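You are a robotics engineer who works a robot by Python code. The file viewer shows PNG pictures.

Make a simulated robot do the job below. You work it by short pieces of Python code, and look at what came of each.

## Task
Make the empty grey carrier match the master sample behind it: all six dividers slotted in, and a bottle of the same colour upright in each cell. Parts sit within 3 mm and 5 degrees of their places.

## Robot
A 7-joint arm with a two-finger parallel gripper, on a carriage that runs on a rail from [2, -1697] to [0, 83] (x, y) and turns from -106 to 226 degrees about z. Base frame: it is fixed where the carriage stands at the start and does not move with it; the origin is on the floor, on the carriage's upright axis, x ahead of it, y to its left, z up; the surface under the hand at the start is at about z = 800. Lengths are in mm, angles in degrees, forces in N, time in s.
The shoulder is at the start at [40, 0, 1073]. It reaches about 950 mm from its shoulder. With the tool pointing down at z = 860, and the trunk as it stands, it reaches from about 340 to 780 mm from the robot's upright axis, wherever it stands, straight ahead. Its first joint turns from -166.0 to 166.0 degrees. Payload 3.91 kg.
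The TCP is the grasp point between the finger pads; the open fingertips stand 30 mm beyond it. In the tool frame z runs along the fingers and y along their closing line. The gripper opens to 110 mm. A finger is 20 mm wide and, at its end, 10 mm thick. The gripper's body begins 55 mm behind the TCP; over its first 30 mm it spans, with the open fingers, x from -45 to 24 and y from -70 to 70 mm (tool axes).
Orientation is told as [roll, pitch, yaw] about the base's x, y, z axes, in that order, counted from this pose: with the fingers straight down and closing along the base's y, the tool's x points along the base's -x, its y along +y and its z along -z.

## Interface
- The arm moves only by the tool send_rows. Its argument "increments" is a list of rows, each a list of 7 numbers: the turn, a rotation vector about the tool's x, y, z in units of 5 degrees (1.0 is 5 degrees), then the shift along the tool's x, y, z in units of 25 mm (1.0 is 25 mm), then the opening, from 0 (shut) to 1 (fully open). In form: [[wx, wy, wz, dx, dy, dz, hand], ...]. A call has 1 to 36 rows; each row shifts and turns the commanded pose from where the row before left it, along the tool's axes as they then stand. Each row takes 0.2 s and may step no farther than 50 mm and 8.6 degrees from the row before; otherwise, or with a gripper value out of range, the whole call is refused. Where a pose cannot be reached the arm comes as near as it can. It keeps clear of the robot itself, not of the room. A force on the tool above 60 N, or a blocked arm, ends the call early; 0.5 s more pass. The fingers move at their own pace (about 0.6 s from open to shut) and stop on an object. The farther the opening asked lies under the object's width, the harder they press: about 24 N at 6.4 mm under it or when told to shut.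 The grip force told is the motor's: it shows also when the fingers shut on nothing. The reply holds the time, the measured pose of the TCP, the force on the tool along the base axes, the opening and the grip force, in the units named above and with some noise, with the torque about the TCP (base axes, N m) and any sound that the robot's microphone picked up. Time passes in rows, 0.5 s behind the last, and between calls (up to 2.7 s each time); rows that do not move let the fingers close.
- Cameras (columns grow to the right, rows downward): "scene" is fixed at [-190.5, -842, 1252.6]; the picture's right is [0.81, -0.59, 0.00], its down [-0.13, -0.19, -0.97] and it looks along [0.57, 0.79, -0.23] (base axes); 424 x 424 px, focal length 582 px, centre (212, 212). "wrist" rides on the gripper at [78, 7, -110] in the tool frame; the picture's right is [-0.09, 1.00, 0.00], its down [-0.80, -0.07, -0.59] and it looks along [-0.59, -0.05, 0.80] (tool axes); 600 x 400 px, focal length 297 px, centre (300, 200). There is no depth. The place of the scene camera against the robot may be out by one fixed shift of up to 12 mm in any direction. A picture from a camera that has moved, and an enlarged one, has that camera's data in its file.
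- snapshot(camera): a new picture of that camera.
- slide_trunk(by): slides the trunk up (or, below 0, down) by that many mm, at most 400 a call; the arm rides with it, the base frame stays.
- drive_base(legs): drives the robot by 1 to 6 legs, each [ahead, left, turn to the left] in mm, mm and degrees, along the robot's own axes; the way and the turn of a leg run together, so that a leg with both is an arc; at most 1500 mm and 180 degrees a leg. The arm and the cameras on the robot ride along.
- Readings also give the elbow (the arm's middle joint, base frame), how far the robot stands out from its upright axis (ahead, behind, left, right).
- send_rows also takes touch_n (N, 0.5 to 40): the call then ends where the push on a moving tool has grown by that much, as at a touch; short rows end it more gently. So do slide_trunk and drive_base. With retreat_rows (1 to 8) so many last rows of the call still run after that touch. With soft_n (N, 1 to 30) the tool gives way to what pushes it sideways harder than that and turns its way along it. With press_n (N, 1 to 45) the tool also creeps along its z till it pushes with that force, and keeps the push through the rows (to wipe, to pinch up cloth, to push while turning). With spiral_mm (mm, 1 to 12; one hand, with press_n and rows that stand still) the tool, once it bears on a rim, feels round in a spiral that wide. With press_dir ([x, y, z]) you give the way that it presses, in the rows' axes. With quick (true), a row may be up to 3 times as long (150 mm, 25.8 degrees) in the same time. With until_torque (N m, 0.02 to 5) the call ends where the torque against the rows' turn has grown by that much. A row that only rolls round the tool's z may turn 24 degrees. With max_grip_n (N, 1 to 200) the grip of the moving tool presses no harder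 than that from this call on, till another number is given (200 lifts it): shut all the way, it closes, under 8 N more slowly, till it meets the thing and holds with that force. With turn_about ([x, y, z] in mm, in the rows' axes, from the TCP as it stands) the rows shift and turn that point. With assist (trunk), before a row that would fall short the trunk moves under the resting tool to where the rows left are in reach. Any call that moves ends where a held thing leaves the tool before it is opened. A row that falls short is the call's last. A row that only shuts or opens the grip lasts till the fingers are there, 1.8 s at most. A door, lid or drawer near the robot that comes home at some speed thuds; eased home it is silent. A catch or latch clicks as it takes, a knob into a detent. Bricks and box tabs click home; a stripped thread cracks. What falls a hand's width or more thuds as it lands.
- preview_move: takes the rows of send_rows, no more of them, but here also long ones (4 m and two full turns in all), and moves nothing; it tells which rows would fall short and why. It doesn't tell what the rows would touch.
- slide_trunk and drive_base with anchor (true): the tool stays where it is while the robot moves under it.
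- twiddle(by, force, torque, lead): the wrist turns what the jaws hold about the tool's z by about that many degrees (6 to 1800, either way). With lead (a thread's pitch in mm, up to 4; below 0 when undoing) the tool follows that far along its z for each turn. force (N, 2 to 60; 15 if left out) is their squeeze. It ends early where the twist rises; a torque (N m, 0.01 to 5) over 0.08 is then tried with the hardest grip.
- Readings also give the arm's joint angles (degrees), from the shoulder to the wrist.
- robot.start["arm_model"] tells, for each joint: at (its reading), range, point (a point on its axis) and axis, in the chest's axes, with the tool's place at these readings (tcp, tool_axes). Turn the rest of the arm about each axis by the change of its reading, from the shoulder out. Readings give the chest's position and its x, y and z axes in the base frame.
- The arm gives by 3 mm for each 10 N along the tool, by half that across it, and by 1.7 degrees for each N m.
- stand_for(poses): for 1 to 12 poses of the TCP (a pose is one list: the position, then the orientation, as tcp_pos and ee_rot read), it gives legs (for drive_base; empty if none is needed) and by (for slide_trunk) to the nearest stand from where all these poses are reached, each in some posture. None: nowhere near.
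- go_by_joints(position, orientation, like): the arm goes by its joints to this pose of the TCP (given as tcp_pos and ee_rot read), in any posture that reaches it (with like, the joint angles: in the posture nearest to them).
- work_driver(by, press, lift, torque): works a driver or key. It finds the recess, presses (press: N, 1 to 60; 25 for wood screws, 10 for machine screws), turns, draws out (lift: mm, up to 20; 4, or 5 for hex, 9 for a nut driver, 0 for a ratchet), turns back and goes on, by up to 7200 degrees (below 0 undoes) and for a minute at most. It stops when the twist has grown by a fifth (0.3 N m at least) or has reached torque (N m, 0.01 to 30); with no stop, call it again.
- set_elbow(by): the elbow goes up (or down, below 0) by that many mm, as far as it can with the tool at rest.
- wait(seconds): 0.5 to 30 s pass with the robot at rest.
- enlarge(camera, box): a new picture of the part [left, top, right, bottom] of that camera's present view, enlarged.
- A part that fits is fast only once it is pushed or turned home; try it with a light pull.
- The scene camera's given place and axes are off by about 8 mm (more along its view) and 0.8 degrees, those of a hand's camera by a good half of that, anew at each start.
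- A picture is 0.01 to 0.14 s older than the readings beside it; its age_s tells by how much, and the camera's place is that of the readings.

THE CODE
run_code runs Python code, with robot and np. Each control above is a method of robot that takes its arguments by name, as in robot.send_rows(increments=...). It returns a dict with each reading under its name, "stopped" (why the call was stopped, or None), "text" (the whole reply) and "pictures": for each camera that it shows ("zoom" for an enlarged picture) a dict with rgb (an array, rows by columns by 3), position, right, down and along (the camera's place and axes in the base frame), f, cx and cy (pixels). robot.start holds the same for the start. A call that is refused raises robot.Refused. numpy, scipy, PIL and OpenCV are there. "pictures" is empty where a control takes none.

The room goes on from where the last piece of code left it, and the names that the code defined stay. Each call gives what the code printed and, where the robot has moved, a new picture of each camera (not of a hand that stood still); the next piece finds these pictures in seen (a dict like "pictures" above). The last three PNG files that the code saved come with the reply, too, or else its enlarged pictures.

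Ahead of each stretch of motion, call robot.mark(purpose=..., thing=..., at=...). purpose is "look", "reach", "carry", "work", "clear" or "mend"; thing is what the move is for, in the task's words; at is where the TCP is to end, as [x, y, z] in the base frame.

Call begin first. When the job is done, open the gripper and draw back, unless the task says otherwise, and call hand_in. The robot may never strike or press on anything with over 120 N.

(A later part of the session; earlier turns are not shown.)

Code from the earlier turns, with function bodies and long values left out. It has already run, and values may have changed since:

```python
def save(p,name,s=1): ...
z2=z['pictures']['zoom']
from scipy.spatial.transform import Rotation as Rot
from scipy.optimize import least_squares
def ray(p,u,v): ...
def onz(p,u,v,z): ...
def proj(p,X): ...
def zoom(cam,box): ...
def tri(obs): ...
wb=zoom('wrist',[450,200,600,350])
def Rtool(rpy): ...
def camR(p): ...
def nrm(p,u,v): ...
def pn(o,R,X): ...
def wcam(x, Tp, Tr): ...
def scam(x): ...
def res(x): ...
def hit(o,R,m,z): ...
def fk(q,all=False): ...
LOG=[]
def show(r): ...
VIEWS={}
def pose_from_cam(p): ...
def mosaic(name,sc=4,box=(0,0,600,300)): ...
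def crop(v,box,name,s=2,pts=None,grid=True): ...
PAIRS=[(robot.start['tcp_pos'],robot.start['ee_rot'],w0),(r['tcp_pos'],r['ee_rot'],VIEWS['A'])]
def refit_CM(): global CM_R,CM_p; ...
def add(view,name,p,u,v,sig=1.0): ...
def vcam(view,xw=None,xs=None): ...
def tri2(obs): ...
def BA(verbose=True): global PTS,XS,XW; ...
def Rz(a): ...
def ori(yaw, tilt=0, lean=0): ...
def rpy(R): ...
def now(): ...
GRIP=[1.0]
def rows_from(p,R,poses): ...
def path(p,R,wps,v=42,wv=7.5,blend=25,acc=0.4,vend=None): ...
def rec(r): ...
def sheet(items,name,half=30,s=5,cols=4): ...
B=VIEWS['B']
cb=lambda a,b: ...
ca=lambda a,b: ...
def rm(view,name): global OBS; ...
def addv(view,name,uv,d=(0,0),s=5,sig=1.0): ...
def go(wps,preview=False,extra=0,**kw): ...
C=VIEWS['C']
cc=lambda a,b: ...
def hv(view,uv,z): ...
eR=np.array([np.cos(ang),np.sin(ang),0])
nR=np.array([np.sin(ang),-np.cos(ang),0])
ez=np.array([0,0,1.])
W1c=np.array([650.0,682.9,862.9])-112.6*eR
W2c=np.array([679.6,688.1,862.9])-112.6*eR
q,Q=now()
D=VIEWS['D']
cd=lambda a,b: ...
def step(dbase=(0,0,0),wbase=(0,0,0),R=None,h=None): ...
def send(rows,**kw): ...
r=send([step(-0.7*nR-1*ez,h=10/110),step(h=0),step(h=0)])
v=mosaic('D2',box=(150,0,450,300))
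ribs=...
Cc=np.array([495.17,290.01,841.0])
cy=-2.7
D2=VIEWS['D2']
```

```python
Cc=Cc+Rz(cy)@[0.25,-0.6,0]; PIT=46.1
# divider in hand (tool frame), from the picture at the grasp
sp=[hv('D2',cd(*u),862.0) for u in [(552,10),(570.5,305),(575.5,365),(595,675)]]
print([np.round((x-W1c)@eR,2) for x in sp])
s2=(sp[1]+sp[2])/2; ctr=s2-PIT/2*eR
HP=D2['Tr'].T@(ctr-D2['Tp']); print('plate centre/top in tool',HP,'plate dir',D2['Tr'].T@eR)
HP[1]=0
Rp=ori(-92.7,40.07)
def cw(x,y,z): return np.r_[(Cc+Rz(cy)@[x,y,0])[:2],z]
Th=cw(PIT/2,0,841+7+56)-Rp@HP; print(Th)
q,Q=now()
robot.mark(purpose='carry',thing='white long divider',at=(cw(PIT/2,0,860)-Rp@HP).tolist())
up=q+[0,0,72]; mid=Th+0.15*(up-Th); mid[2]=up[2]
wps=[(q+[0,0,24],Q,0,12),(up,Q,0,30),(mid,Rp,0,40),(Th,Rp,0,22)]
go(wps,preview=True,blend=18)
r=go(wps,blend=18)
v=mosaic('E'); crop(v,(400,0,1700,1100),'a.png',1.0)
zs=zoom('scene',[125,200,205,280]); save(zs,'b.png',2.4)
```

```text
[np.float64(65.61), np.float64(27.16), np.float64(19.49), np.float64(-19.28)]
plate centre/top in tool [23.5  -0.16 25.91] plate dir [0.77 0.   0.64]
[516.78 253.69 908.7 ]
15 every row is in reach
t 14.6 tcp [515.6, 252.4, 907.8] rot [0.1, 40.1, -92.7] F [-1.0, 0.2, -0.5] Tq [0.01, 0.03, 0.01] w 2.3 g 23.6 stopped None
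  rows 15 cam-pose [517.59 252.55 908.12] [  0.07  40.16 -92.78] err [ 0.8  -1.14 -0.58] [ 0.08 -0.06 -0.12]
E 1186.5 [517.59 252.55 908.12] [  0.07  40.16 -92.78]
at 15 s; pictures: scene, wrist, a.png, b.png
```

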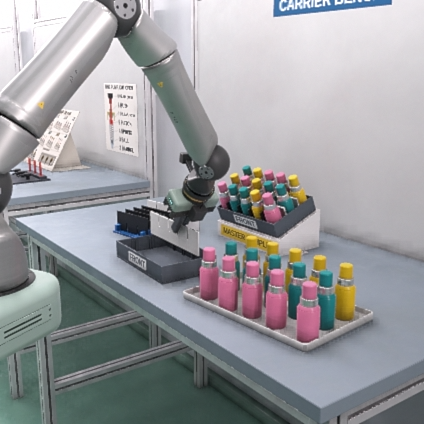

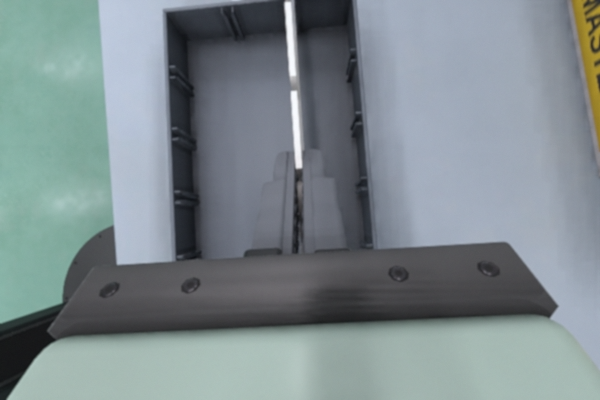

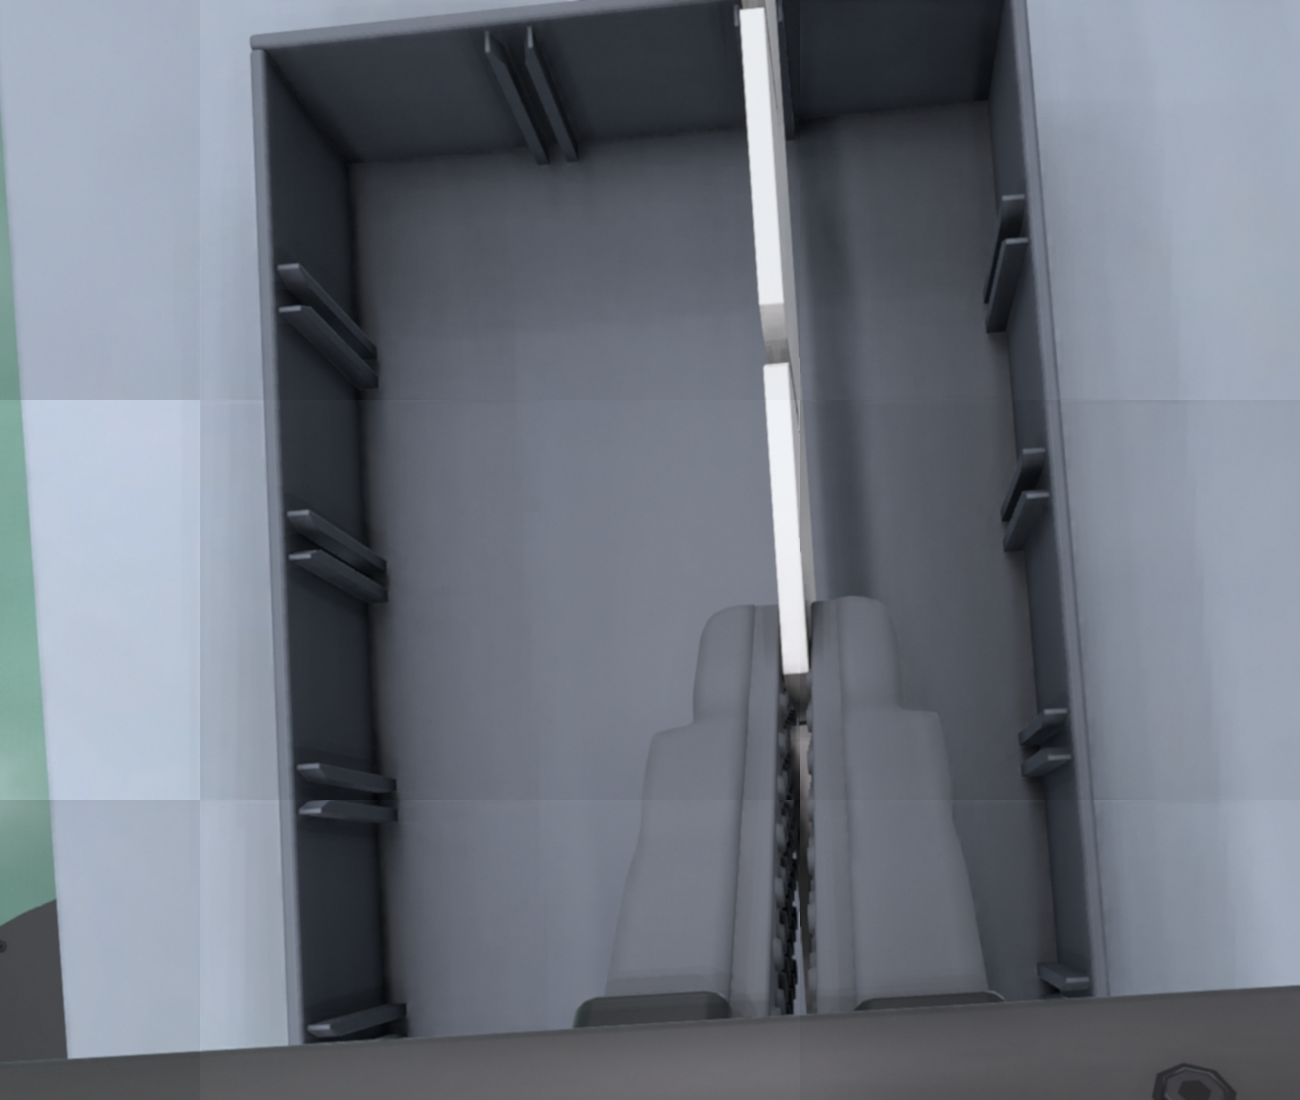

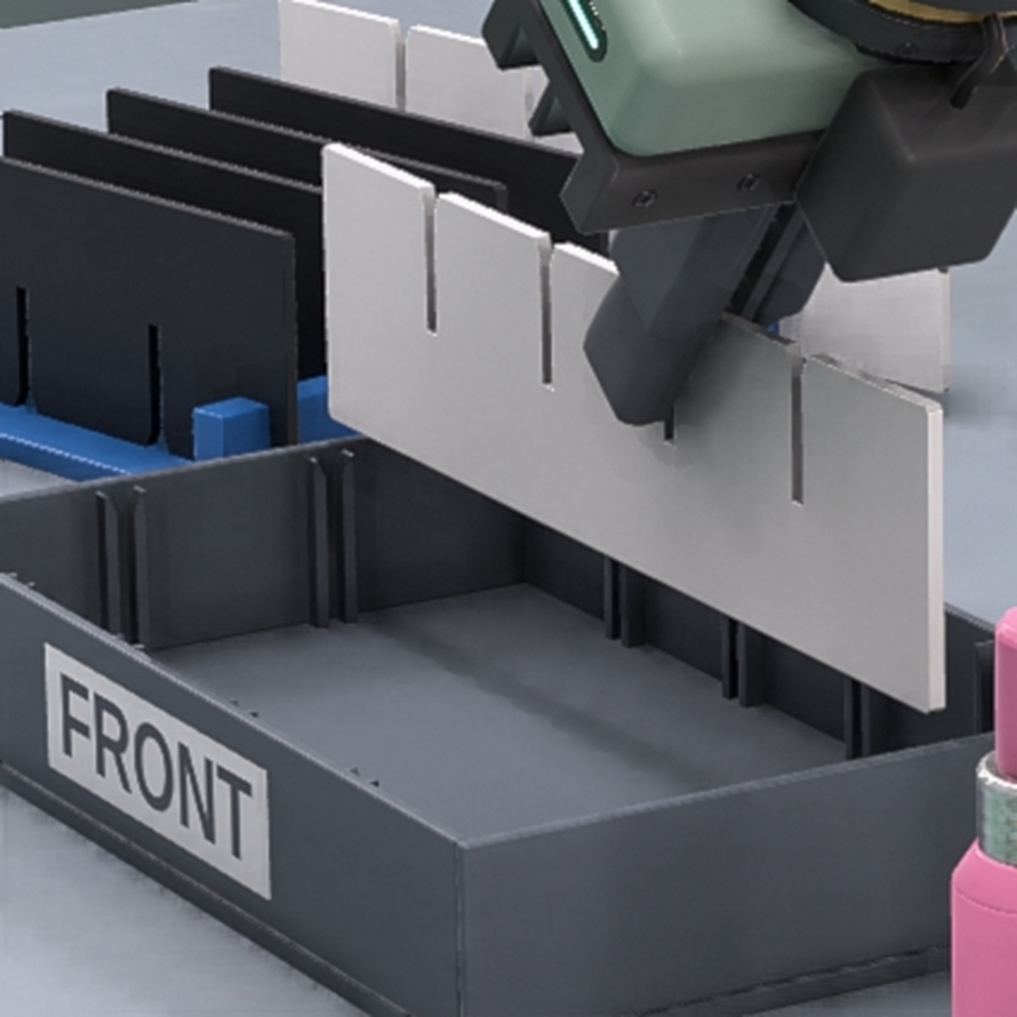

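```python
E=VIEWS['E']
RZ=839.5
RIB={}
for i,yy in enumerate([1.5,.5,-.5,-1.5]):
    for j,sg in enumerate([1,-1]):
        RIB[f'f{i}{j}']=np.array([-66.1,yy*PIT+sg*3.85,RZ]); RIB[f'b{i}{j}']=np.array([66.1,yy*PIT+sg*3.85,RZ])
for i,xx in enumerate([-.5,.5]):
    for j,sg in enumerate([-1,1]):
        RIB[f'L{i}{j}']=np.array([xx*PIT+sg*3.8,112.6,RZ]); RIB[f'R{i}{j}']=np.array([xx*PIT+sg*3.8,-112.6,RZ])
def pix(view,X,xw=None):
    v=VIEWS[view];o,R=vcam(view); return pn(o,R,X)*v['f']+[v['cx'],v['cy']]
def fitrib(view,picks,free_z=True):
    """shift (carrier frame) and yaw of the carrier as seen in this view"""
    ks=list(picks)
    def W(x,P): return np.r_[Cc[:2],0]+Rz(cy)@(x[:3]+Rz(x[3])@P)
    def f(x): return np.r_[np.concatenate([pix(view,W(x,RIB[k]))-picks[k] for k in ks]),x[2]*(0.3 if free_z else 100)]
    S=least_squares(f,np.zeros(4),loss='soft_l1'); print('carrier as seen: shift',S.x,'res',S.fun[:-1].round(1))
    return S.x,(lambda P:W(S.x,np.array(P,float)))
pk=dict(f00=(288,267),f01=(289,310),f10=(298,513),f11=(299,556),f20=(308,767),f21=(310,811),f30=(318,1029),b00=(1014,198),b01=(1017,241),b10=(1033,451),b11=(1037,494),b20=(1056,712),b21=(1059,757),b30=(1077,981),L00=(487,42),L01=(529,37))
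pk={k:np.array(cc(*u),float) for k,u in pk.items()}
sheet([(E,u,k) for k,u in pk.items()],'a.png',half=20,s=6)
xE,WE=fitrib('E',pk)
def to_c(X,x): return Rz(x[3]).T@(Rz(cy).T@(X-np.r_[Cc[:2],0])-x[:3])
for a in (-113.5,0,113.5):
    dirt=D2['Tr'].T@eR; dn=D2['Tr'].T@(-ez); dirt[1]=0; dn[1]=0
    print(a,to_c(E['Tp']+E['Tr']@(HP+a*dirt+56*dn),xE))
top=(E['Tp']+E['Tr']@HP)[2]
for u in [(752.5,10),(770.5,305),(775.5,365),(795,674)]: print(to_c(hv('E',cc(*u),top),xE))
```

```text
carrier as seen: shift [-0.83 -0.41  1.17 -0.1 ] res [-0.1  0.9  0.6 -1.5 -0.2  1.2  0.5 -0.  -0.1  0.6 -0.4 -0.3  0.4 -0.3 -1.2  0.7 -0.8 -0.5  0.7  0.7  0.3  0.7 -0.7  0.3 -0.  -0.4  0.5 -0.1  0.7
 -1.8 -0.6 -1. ]
-113.5 [  24.83 -114.06  846.13]
0 [ 24.87  -0.56 846.3 ]
113.5 [ 24.91 112.94 846.48]
[ 24.93  64.76 902.3 ]
[ 24.66  26.27 902.3 ]
[ 24.77  18.58 902.3 ]
[ 24.58 -20.08 902.3 ]
at 15 s; pictures: a.png
```

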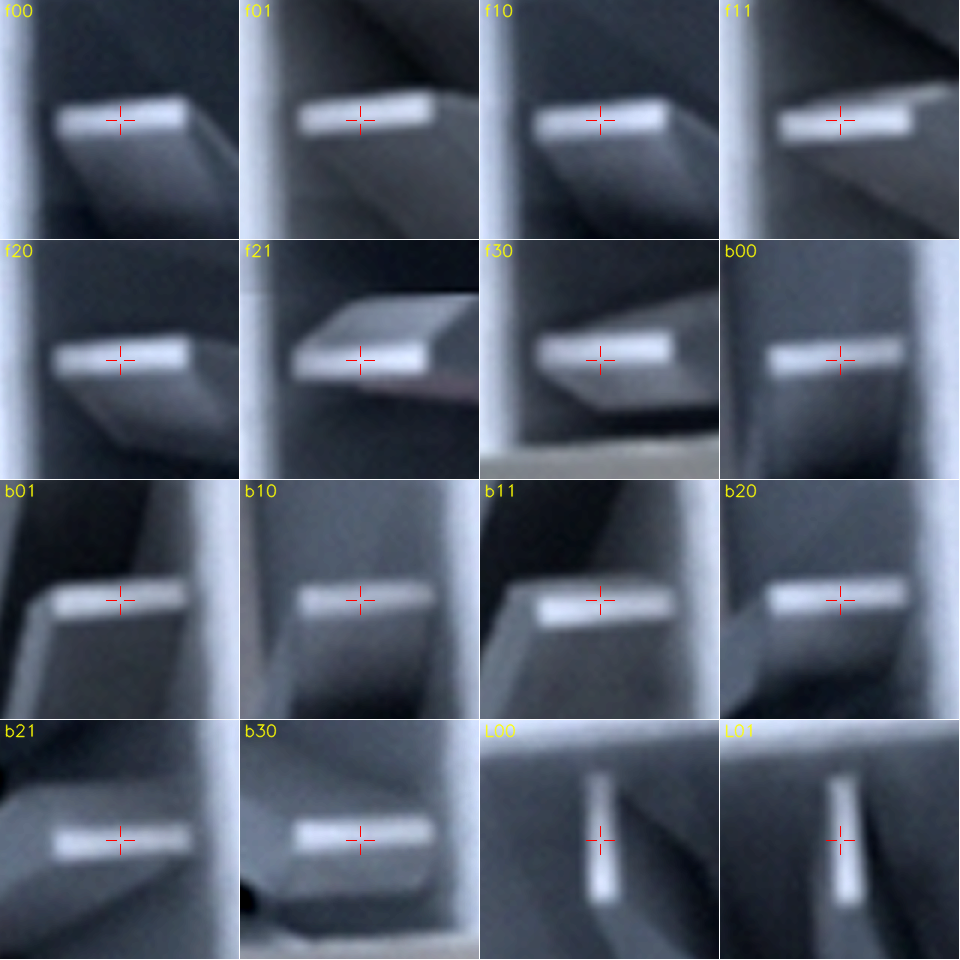

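```python
q,Q=now()
d=Rz(cy)@[-1.75,0.55,0]
rows=[step(d+[0,0,-1.5],R=Q)]+[step([0,0,-dz],R=Q) for dz in (2,3,3,4,5,5,5,5,5,3,2,2)]
r=send(rows,touch_n=4); print(r['text'][:400])
v=mosaic('E2'); crop(v,(400,0,1900,1100),'a.png',0.8)
zs=zoom('scene',[125,200,205,280]); save(zs,'b.png',2.4)
```

```text
t 17.9 tcp [513.6, 253.0, 866.6] rot [0.0, 40.0, -92.7] F [-0.7, -0.5, 1.1] Tq [-0.09, 0.0, 0.0] w 2.3 g 24.1 stopped stopped in row 13: the force on the tool changed by as much as was asked; the commanded pose now lies on the row's line, as far along as the tool got
  cam-pose [514.26 254.21 865.28] [  0.02  39.93 -92.78] []
t: 17.9
tcp_pos: [513.6, 253.0, 866.6]
ee_rot: [0.0, 40.0, -92.7]
wrist_force: [-0.7, -0.5, 1.1]
wrist_torque: [-0.09, 0.0, 0.0]
width: 2.3
grasp_force: 24.1
joint angles: [25.0, 41.8, 1.5, 112.4, 65.3, 43.7, 38.5]
elbow: [319.4, 110.0, 1330.3]
joints allow a turn about the tool's z of: [140.0, -320.0]
trunk travel left (down, up): [-518.0, 72.0]
robot x, y, heading: [-1.2, 87.8, 25.7]
stands out:
E2 1186.5 [514.26 254.21 865.28] [  0.02  39.93 -92.78]
at 18 s; pictures: scene, wrist, a.png, b.png
```

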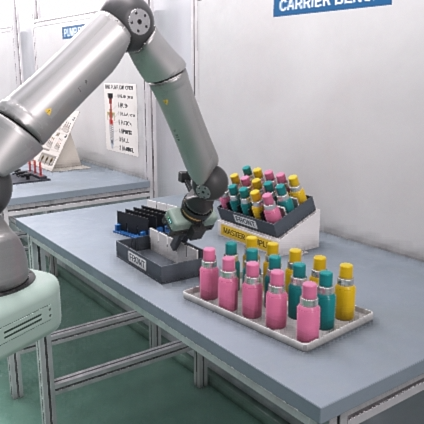

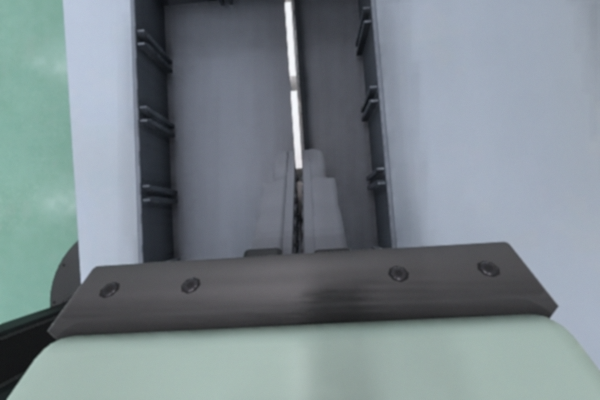

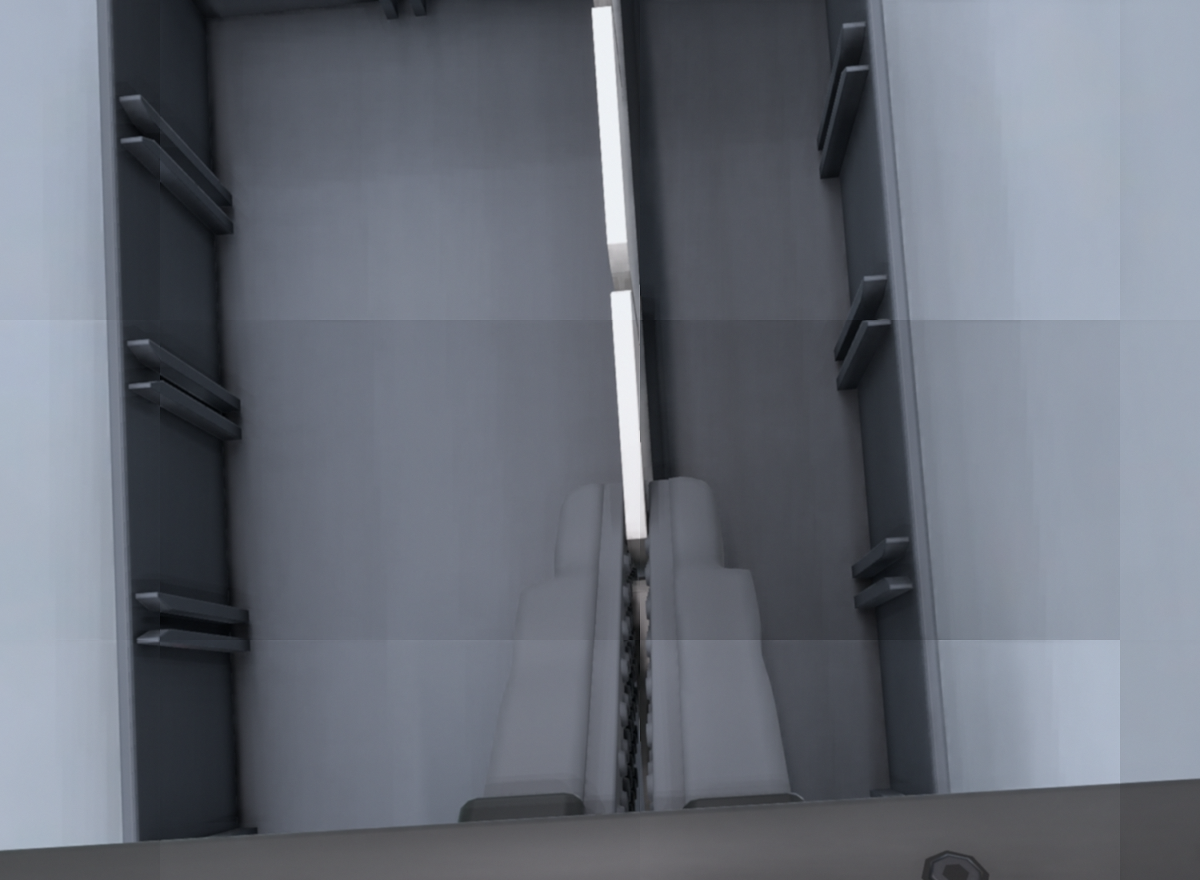

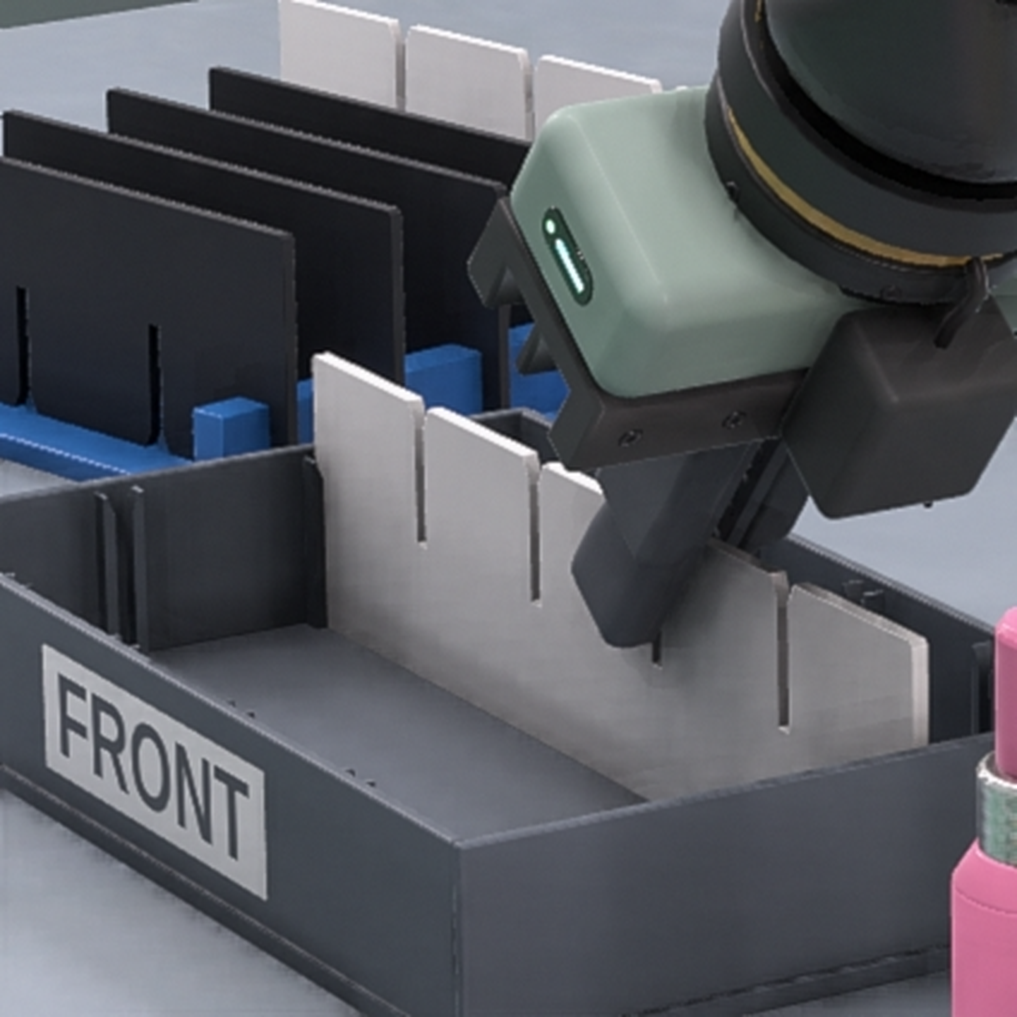

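```python
# hand model (tool frame) and clearance to sampled obstacles
def sd_box(P,lo,hi):
    lo=np.array(lo,float);hi=np.array(hi,float);d=np.abs(P-(lo+hi)/2)-(hi-lo)/2
    return np.linalg.norm(np.maximum(d,0),axis=1)+np.minimum(d.max(1),0)
def sd_cyl(P,r,z0,z1):
    d=np.stack([np.hypot(P[:,0],P[:,1])-r,np.abs(P[:,2]-(z0+z1)/2)-abs(z1-z0)/2],1)
    return np.linalg.norm(np.maximum(d,0),axis=1)+np.minimum(d.max(1),0)
def hand_clear(p,R,X,op=15,fingers=True):
    P=(X-p)@R;h=op/2
    d=dict(body=sd_box(P,[-24,-64,-104],[24,64,-54]),box=sd_box(P,[-47,-18,-105],[-20,18,-55]),flange=sd_cyl(P,35,-180,-103),wrist=np.linalg.norm(P-[0,0,-205],axis=1)-52,cam=np.linalg.norm(P-[80,7,-112],axis=1)-30)
    if fingers:
        for sg,nm in((1,'f+'),(-1,'f-')):
            Pq=P*[1,sg,1]; d[nm]=np.minimum(sd_box(Pq,[-10,h,0],[10,h+10,30]),sd_box(Pq,[-11,h,-55],[11,h+16,6]))
    return {k:round(float(v.min()),1) for k,v in d.items()}
def bottle_pts(top,ax=(0,0,1)):
    ax=np.array(ax,float);u=np.cross(ax,[0,1,0]);u/=np.linalg.norm(u);w=np.cross(ax,u);out=[top]
    for dz,r_ in [(0,6),(0,11),(10,11),(22,14),(32,14),(38,18),(60,18),(80,18)]:
        for a in np.radians(np.arange(0,360,20)): out.append(top-dz*ax+r_*(np.cos(a)*u+np.sin(a)*w))
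    return np.array(out)
Xm=tri2([('0',nrm(wb,1160/2,440/2)),('S',nrm(z2,405/2,315/2))]); o,R=vcam('S')
F1=hit(o,R,nrm(z2,83/2,235/2),Xm[2]); print(Xm,F1,np.linalg.norm(F1-Xm)/4)
axm=np.array([-np.sin(.35),0,np.cos(.35)]); rowm=np.array([np.cos(.35),0,np.sin(.35)])*46
MASTER=np.vstack([bottle_pts(F1+i*rowm+(Xm-F1)*j/4,axm) for i in range(3) for j in range(5)])
print('F1 from stand corner check',tri2([('B',nrm(B,1900+1099/2.4,540/2.4)),('S',nrm(z2,50/2,403/2))]))
# rack block geometry
for nm,(uc,ud) in dict(blkTopR=((920.5,462),(753,258)),blkTopL=((674,481),(403,292)),blkBotL=((686,505),(428,342))).items():
    X=tri2([('C',nrm(C,*cc(*uc))),('D',nrm(D,*cd(*ud)))]); print(nm,X,(X-W1c)@nR)
SH=np.array([-.3,87.4,1073.6])+40*np.array([.9001,.4357,0])
for th,s_,al,dep in [(35,50,3.3,20),(35,46,3.3,18),(35,46,3,16),(38,42,3.3,18),(40,35,3.3,18),(30,60,3.3,18),(35,40,4,18)]:
    Rg=ori(-80.05,th,al); up_=Rz(-80.05)@Rot.from_euler('x',al,degrees=True).as_matrix()@ez
    G=W2c-s_*eR-56*ez+0.5*nR+(55.5-dep)*up_; Tg=G-30*Rg[:,2]; wr=Tg-205*Rg[:,2]
    print(th,s_,al,up_@nR,Tg,'reach',np.linalg.norm(wr-SH).round(1),hand_clear(Tg,Rg,MASTER,fingers=False))
```

```text
[736.69 199.54 953.92] [736.29 383.32 953.92] 45.94337598690823
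F1 from stand corner check [721.9  386.27 889.37]
blkTopR [687.98 628.31 824.08] 27.97938328712432
blkTopL [632.65 619.01 822.44] -28.13158016039966
blkBotL [632.61 619.52 803.13] -28.084713940332925
35 50 3.3 -0.05756402695956727 [707.76 510.49 866.87] reach 742.2 {'body': 38.8, 'box': 19.1, 'flange': 14.7, 'wrist': 29.9, 'cam': 101.2}
35 46 3.3 -0.05756402695956727 [706.95 514.41 868.87] reach 742.9 {'body': 43.1, 'box': 23.1, 'flange': 19.0, 'wrist': 32.2, 'cam': 105.7}
35 46 3 -0.05233595624294383 [707.17 514.44 870.89] reach 743.9 {'body': 43.5, 'box': 22.9, 'flange': 19.9, 'wrist': 33.9, 'cam': 106.4}
38 42 3.3 -0.05756402695956727 [706.53 517.11 867.94] reach 742.4 {'body': 41.5, 'box': 20.8, 'flange': 13.3, 'wrist': 24.6, 'cam': 101.2}
40 35 3.3 -0.05756402695956727 [705.5  523.21 867.28] reach 743.1 {'body': 44.9, 'box': 24.3, 'flange': 12.6, 'wrist': 19.7, 'cam': 102.1}
30 60 3.3 -0.05756402695956727 [708.91 502.78 870.28] reach 742.6 {'body': 38.9, 'box': 17.6, 'flange': 21.4, 'wrist': 43.3, 'cam': 106.2}
35 40 4 -0.06975647374412529 [705.17 520.18 868.82] reach 741.6 {'body': 49.0, 'box': 29.0, 'flange': 24.2, 'wrist': 33.6, 'cam': 111.3}
at 18 s; pictures: none, as the robot has not moved
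```

```python
def grasp_w2(th,s_,al,dep,h=0):
    Rg=ori(-80.05,th,al); up_=Rz(-80.05)@Rot.from_euler('x',al,degrees=True).as_matrix()@ez
    G=W2c-s_*eR-56.5*ez+0.5*nR+(55.5-dep+h)*up_; return G-30*Rg[:,2],Rg,up_
for a in [(33,54,3.8,19),(33,56,3.8,19),(32,58,3.8,19),(35,50,3.8,19)]:
    Tg,Rg,up_=grasp_w2(*a); wr=Tg-205*Rg[:,2]; print(a,Tg,np.linalg.norm(wr-SH).round(1),hand_clear(Tg,Rg,MASTER,fingers=False))
GA=(33,56,3.8,19)
Tg,Rg,up_=grasp_w2(*GA); Tpre=grasp_w2(*GA,h=50)[0]
q,Q=now(); GRIP[0]=15/110
wps=[(q+[0,0,48],Q,15,25),(np.array([630,450,930.]),Rg,15),(Tpre,Rg,15,30)]
ps=path(q,Q,wps); print(min(min(hand_clear(a,b,MASTER).values()) for a,b,c in ps))
go(wps+[(Tg,Rg,15,15)],preview=True); GRIP[0]=0
```

```text
(33, 54, 3.8, 19) [707.68 507.29 867.92] 740.3 {'body': 39.1, 'box': 17.8, 'flange': 17.7, 'wrist': 35.6, 'cam': 103.2}
(33, 56, 3.8, 19) [708.02 505.32 867.92] 739.8 {'body': 37.2, 'box': 15.8, 'flange': 16.1, 'wrist': 35.4, 'cam': 101.4}
(32, 58, 3.8, 19) [708.27 503.78 868.21] 739.9 {'body': 37.5, 'box': 15.4, 'flange': 17.2, 'wrist': 37.6, 'cam': 102.2}
(35, 50, 3.8, 19) [707.17 510.38 867.34] 740.2 {'body': 38.9, 'box': 19.4, 'flange': 15.3, 'wrist': 30.9, 'cam': 101.5}
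27.2
16 every row is in reach
at 18 s; pictures: scene, wrist
```

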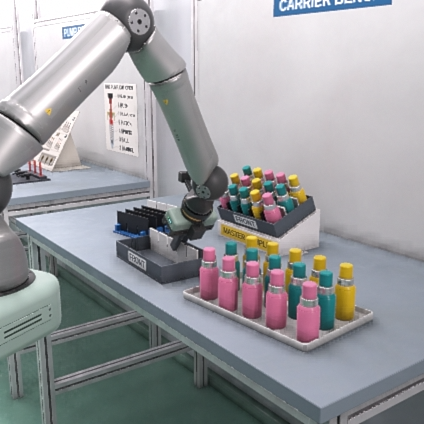

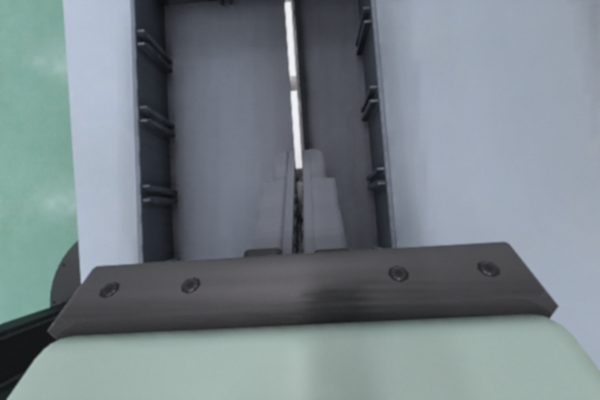

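```python
def go(wps,preview=False,extra=0,pre=None,**kw):
    pk={k:kw.pop(k) for k in ('v','wv','blend','acc') if k in kw}
    p,R=now(); g0=GRIP[0]
    if pre: GRIP[0]=pre[-1][6]
    ps=path(p,R,wps,**pk); ps+= [ps[-1]]*extra; GRIP[0]=g0
    rows=(pre or [])+rows_from(p,R,ps)
    if preview: 
        r=robot.preview_move(increments=rows); print(len(rows),r['text']); return r
    r=robot.send_rows(increments=rows,**kw); GRIP[0]=rows[-1][6]; LOG.append(r); show(r)
    pw=robot.snapshot(camera='wrist')['pictures']['wrist'];PAIRS.append((r['tcp_pos'],r['ee_rot'],{k:v for k,v in pw.items() if k!='rgb'}))
    q,Q=pose_from_cam(pw); print('  rows',len(rows),'cam-pose',q,rpy(Q),'err',q-ps[-1][0],Rot.from_matrix(Q@ps[-1][1].T).as_rotvec(degrees=True),[l for l in r['text'].split('\n') if 'sound' in l.lower() or 'heard' in l.lower()])
    return r
def hold(op): return [0.,0,0,0,0,0,op/110]
GA=(33,55,3.8,19); Tg,Rg,up_=grasp_w2(*GA); Tpre=grasp_w2(*GA,h=45)[0]
q,Q=now()
robot.mark(purpose='clear',thing='first white divider',at=(q+[0,0,45]).tolist())
r=send([hold(18)])
robot.mark(purpose='reach',thing='second white long divider',at=Tg.tolist())
r=go([(q+[0,0,48],Q,18,25),(np.array([630,445,925.]),Rg,20),(Tpre,Rg,20,28)]); print(r['joint angles'])
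v=mosaic('F'); crop(v,(400,0,1700,1100),'a.png',1.0)
zs=zoom('scene',[150,120,260,230]); save(zs,'b.png',2.4)
```

```text
t 18.4 tcp [513.5, 252.9, 866.5] rot [0.0, 40.0, -92.7] F [-0.6, -0.2, 0.4] Tq [0.0, -0.01, 0.0] w 18.6 g 0.0 stopped None
  cam-pose [514.16 254.16 865.28] [  0.02  39.91 -92.78] ['mean force: [0.06, 0.33, 0.06]']
t 21.5 tcp [704.8, 506.1, 912.6] rot [4.2, 33.1, -77.8] F [1.0, -0.8, 0.6] Tq [-0.04, 0.0, 0.0] w 19.4 g 0.1 stopped None
  rows 13 cam-pose [705.23 504.77 912.06] [  4.28  33.25 -77.74] err [ 0.32 -1.03 -0.76] [ 0.28  0.27 -0.02] []
[1.1, 75.9, -7.0, 27.5, 41.1, 69.8, 90.3]
F 1186.5 [705.23 504.77 912.06] [  4.28  33.25 -77.74]
at 21 s; pictures: scene, wrist, a.png, b.png
```

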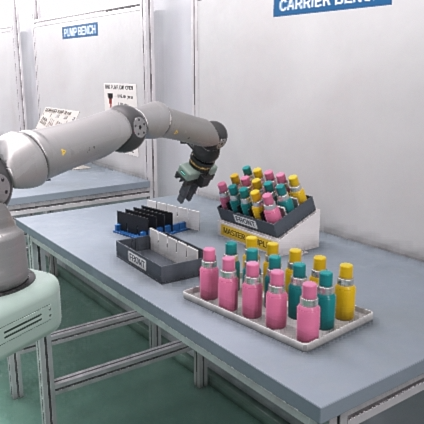

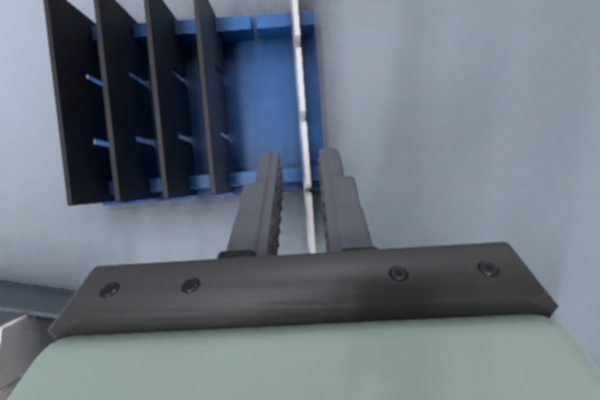

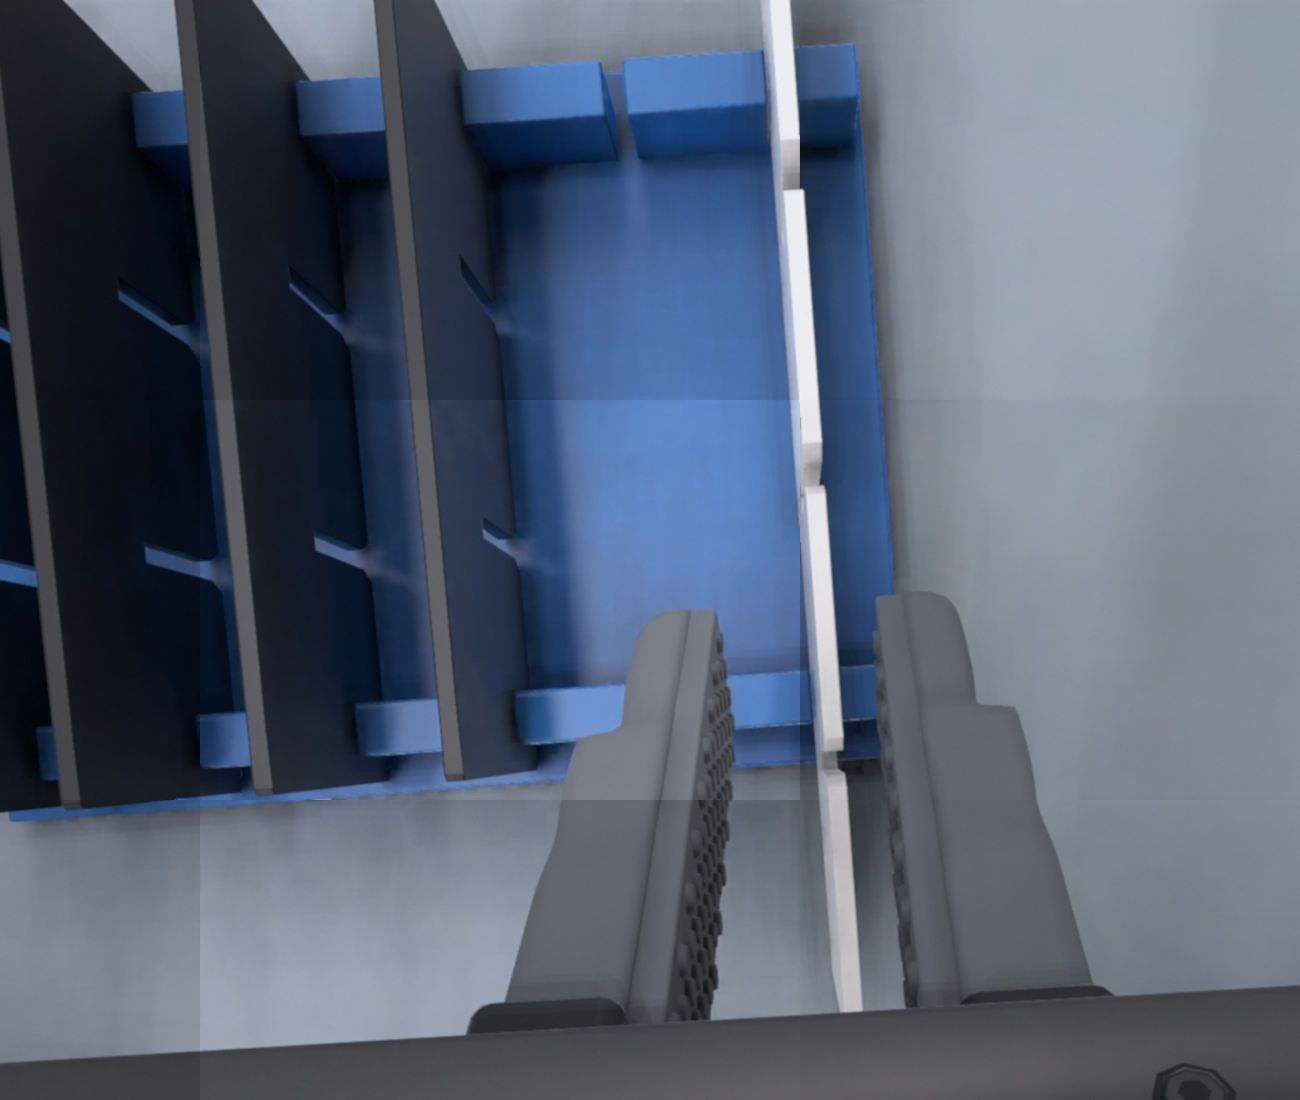

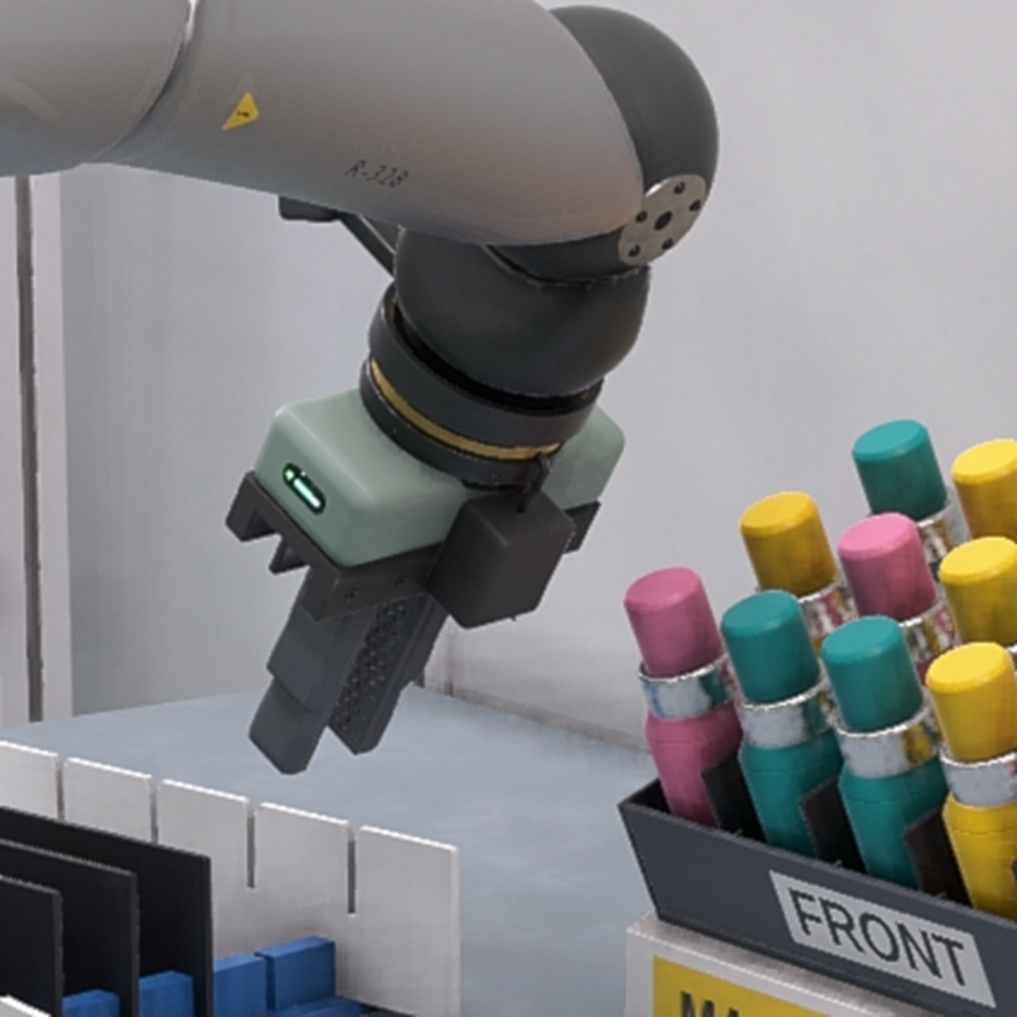

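```python
F=VIEWS['F']
pp=np.array([hv('F',cc(*u),862) for u in [(789.5,139),(794,190),(811,444),(815.5,486),(833,738),(836,782),(852,1008)]])
print(np.c_[(pp-W2c)@nR,(pp-W2c)@eR])
bb=np.array([hv('F',cc(*u),862) for u in [(71,805),(262,791),(453,776),(384,5),(184,5)]]); print(np.c_[(bb-W2c)@nR,(bb-W2c)@eR])
off=np.mean((pp-W2c)@nR)*nR
q,Q=now(); print('tool y in rack axes',Q[:,1]@nR,Q[:,1]@eR,np.degrees(np.arcsin(Q[2,1])))
print(hand_clear(Tg+off,Rg,MASTER,fingers=False))
r=go([(Tg+off,Q,20,9)],touch_n=5,acc=.5); print(r['joint angles'])
v=mosaic('G',box=(150,0,450,300)); crop(v,(600,0,1800,1100),'a.png',1.0)
zs=zoom('scene',[150,140,260,250]); save(zs,'b.png',2.4)
```

```text
[[  -0.29   26.74]
 [  -0.17   19.02]
 [  -0.4   -19.88]
 [  -0.17  -26.41]
 [  -0.29  -66.01]
 [  -0.32  -73.01]
 [  -0.39 -109.41]]
[[-120.82  -67.64]
 [ -90.82  -67.67]
 [ -60.68  -67.55]
 [ -60.69   50.73]
 [ -90.98   52.69]]
tool y in rack axes 0.9980465159309189 -0.0007387685314695832 3.581647870190871
{'body': 38.2, 'box': 16.8, 'flange': 17.0, 'wrist': 35.6, 'cam': 102.3}
t 23.6 tcp [706.0, 506.4, 869.8] rot [4.1, 33.2, -77.7] F [-0.7, -0.9, 0.1] Tq [-0.01, 0.01, 0.02] w 19.4 g 0.1 stopped None
  rows 6 cam-pose [707.64 505.95 869.06] [  4.19  33.26 -77.79] err [ 0.08 -0.31  1.13] [-0.01  0.08 -0.  ] []
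[1.4, 79.9, -6.4, 25.8, 41.3, 67.7, 89.0]
G 1186.5 [707.64 505.95 869.06] [  4.19  33.26 -77.79]
at 24 s; pictures: scene, wrist, a.png, b.png
```

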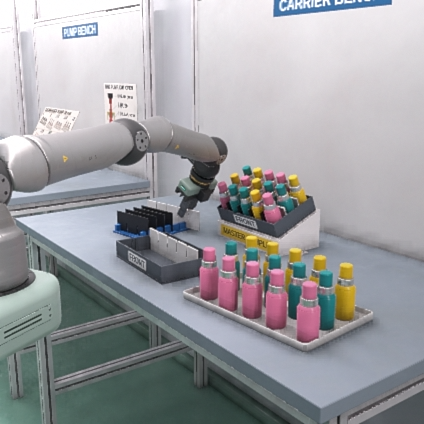

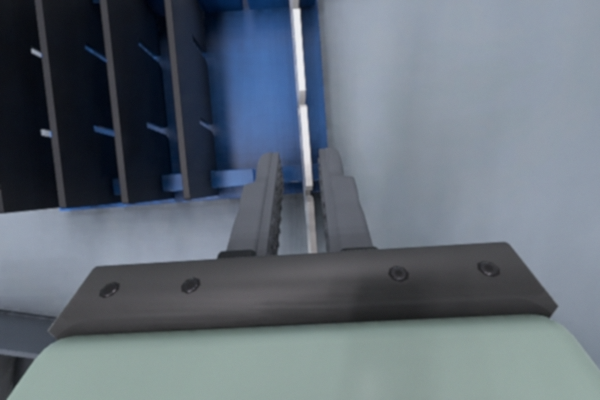

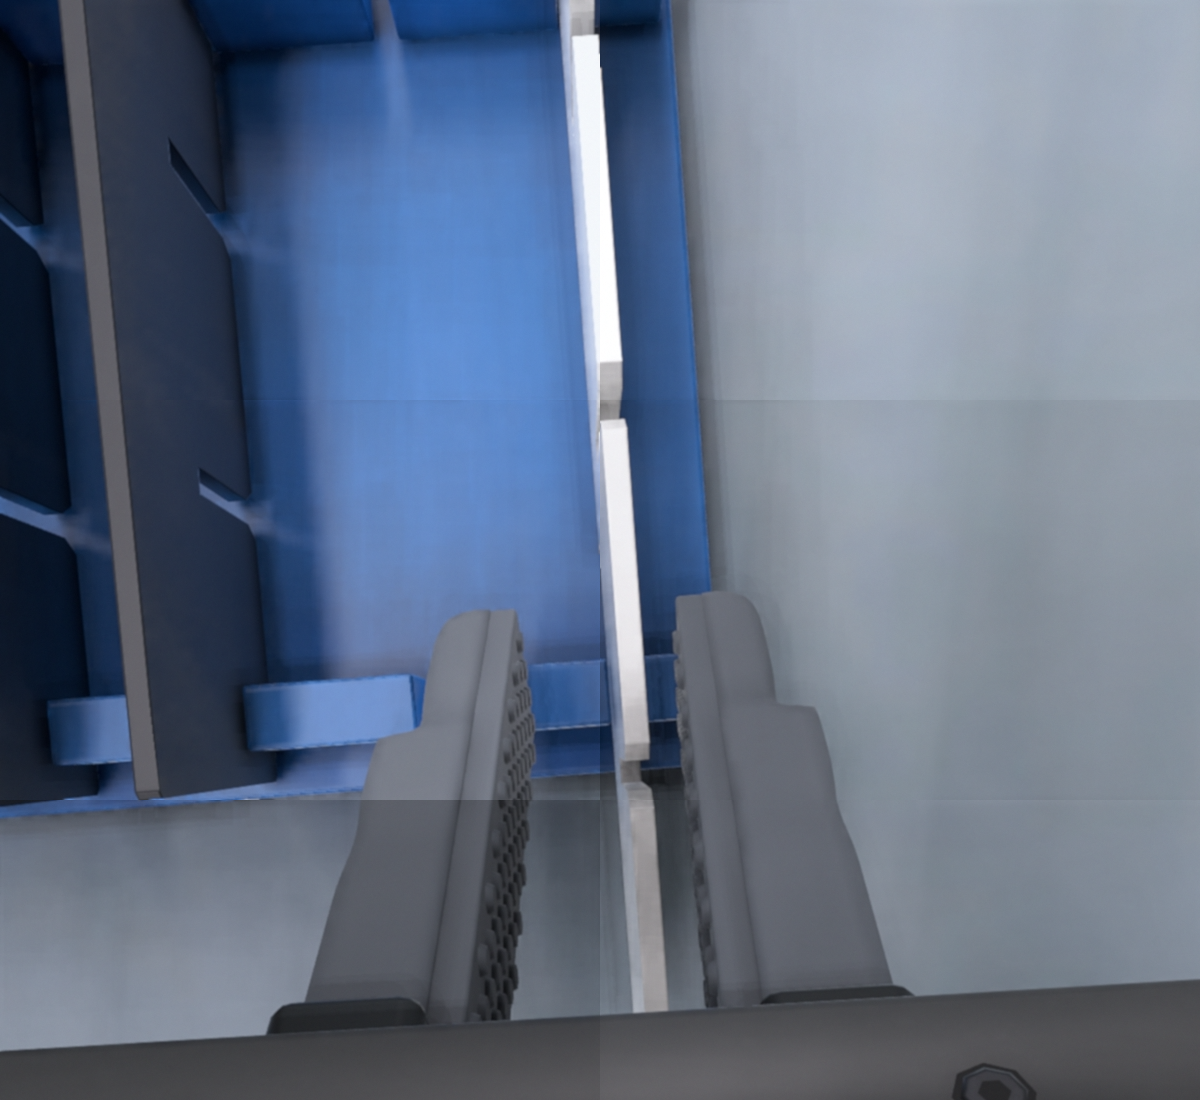

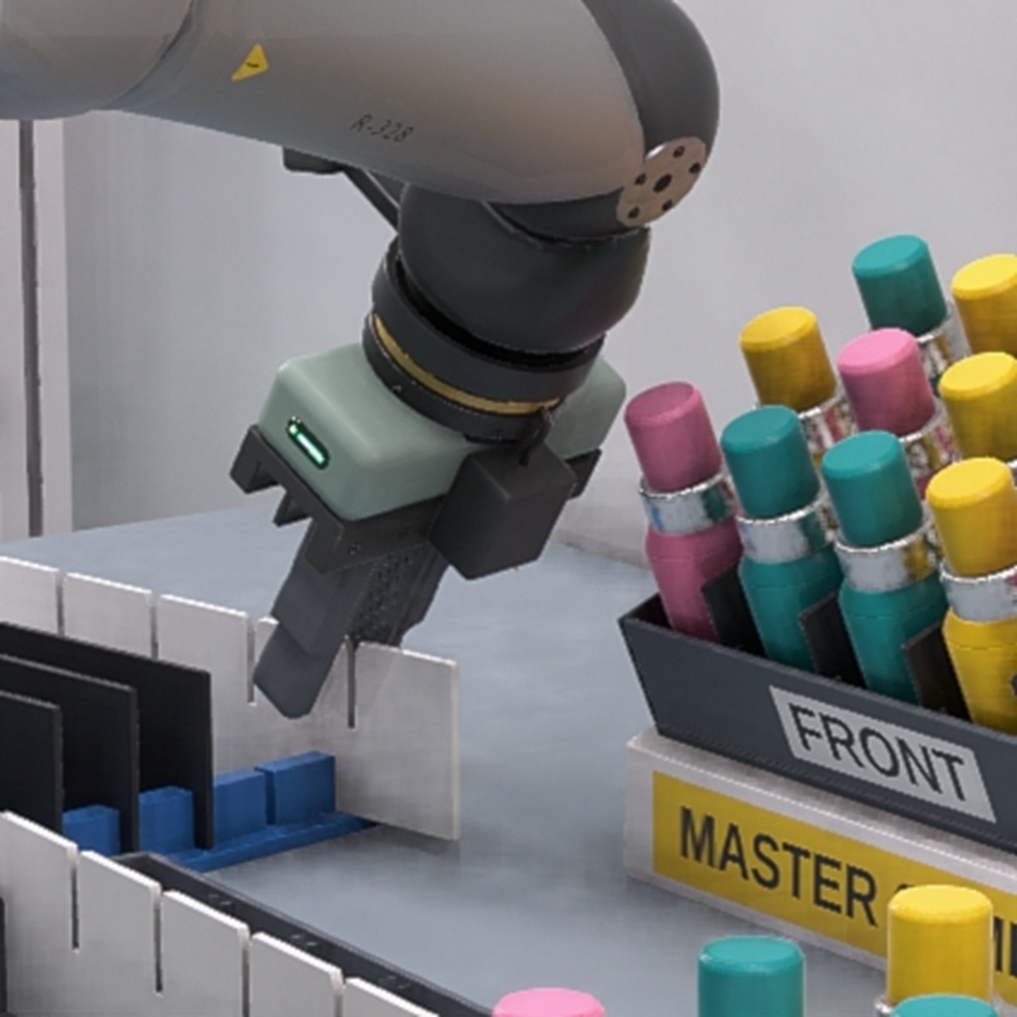

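```python
G_=VIEWS['G']
pp=np.array([hv('G',cd(*u),862) for u in [(586,35),(610.5,361),(614.5,420),(636,744),(641,790),(656,1008)]])
print((pp-G_['Tp'])@G_['Tr']); print((pp-W2c)@eR)
yo=np.mean(((pp-G_['Tp'])@G_['Tr'])[:,1])-3.0; print(yo)
pre=[step(yo*nR,h=13/110)] if abs(yo)>0.3 else []
r=send(pre+[hold(0),hold(0),hold(0)])
v=mosaic('G2',box=(150,0,450,300)); crop(v,(600,0,1800,1100),'a.png',1.0)
zs=zoom('scene',[110,175,220,285]); save(zs,'b.png',2.4)
```

```text
[[ 71.24   4.22  55.62]
 [ 39.35   4.35  34.66]
 [ 33.49   4.33  30.8 ]
 [  0.76   4.11   9.27]
 [ -3.98   4.32   6.16]
 [-26.63   4.24  -8.74]]
[ 18.43 -19.74 -26.75 -65.93 -71.6  -98.71]
1.2629599685487234
t 24.5 tcp [706.7, 507.0, 870.0] rot [4.0, 33.3, -77.7] F [0.9, 2.2, 0.5] Tq [0.04, 0.06, 0.07] w 2.4 g 24.1 stopped None
  cam-pose [706.98 507.01 870.86] [  4.17  33.29 -77.79] ['mean force: [0.92, 1.97, 1.26]']
G2 1186.5 [706.98 507.01 870.86] [  4.17  33.29 -77.79]
at 25 s; pictures: scene, wrist, a.png, b.png
```

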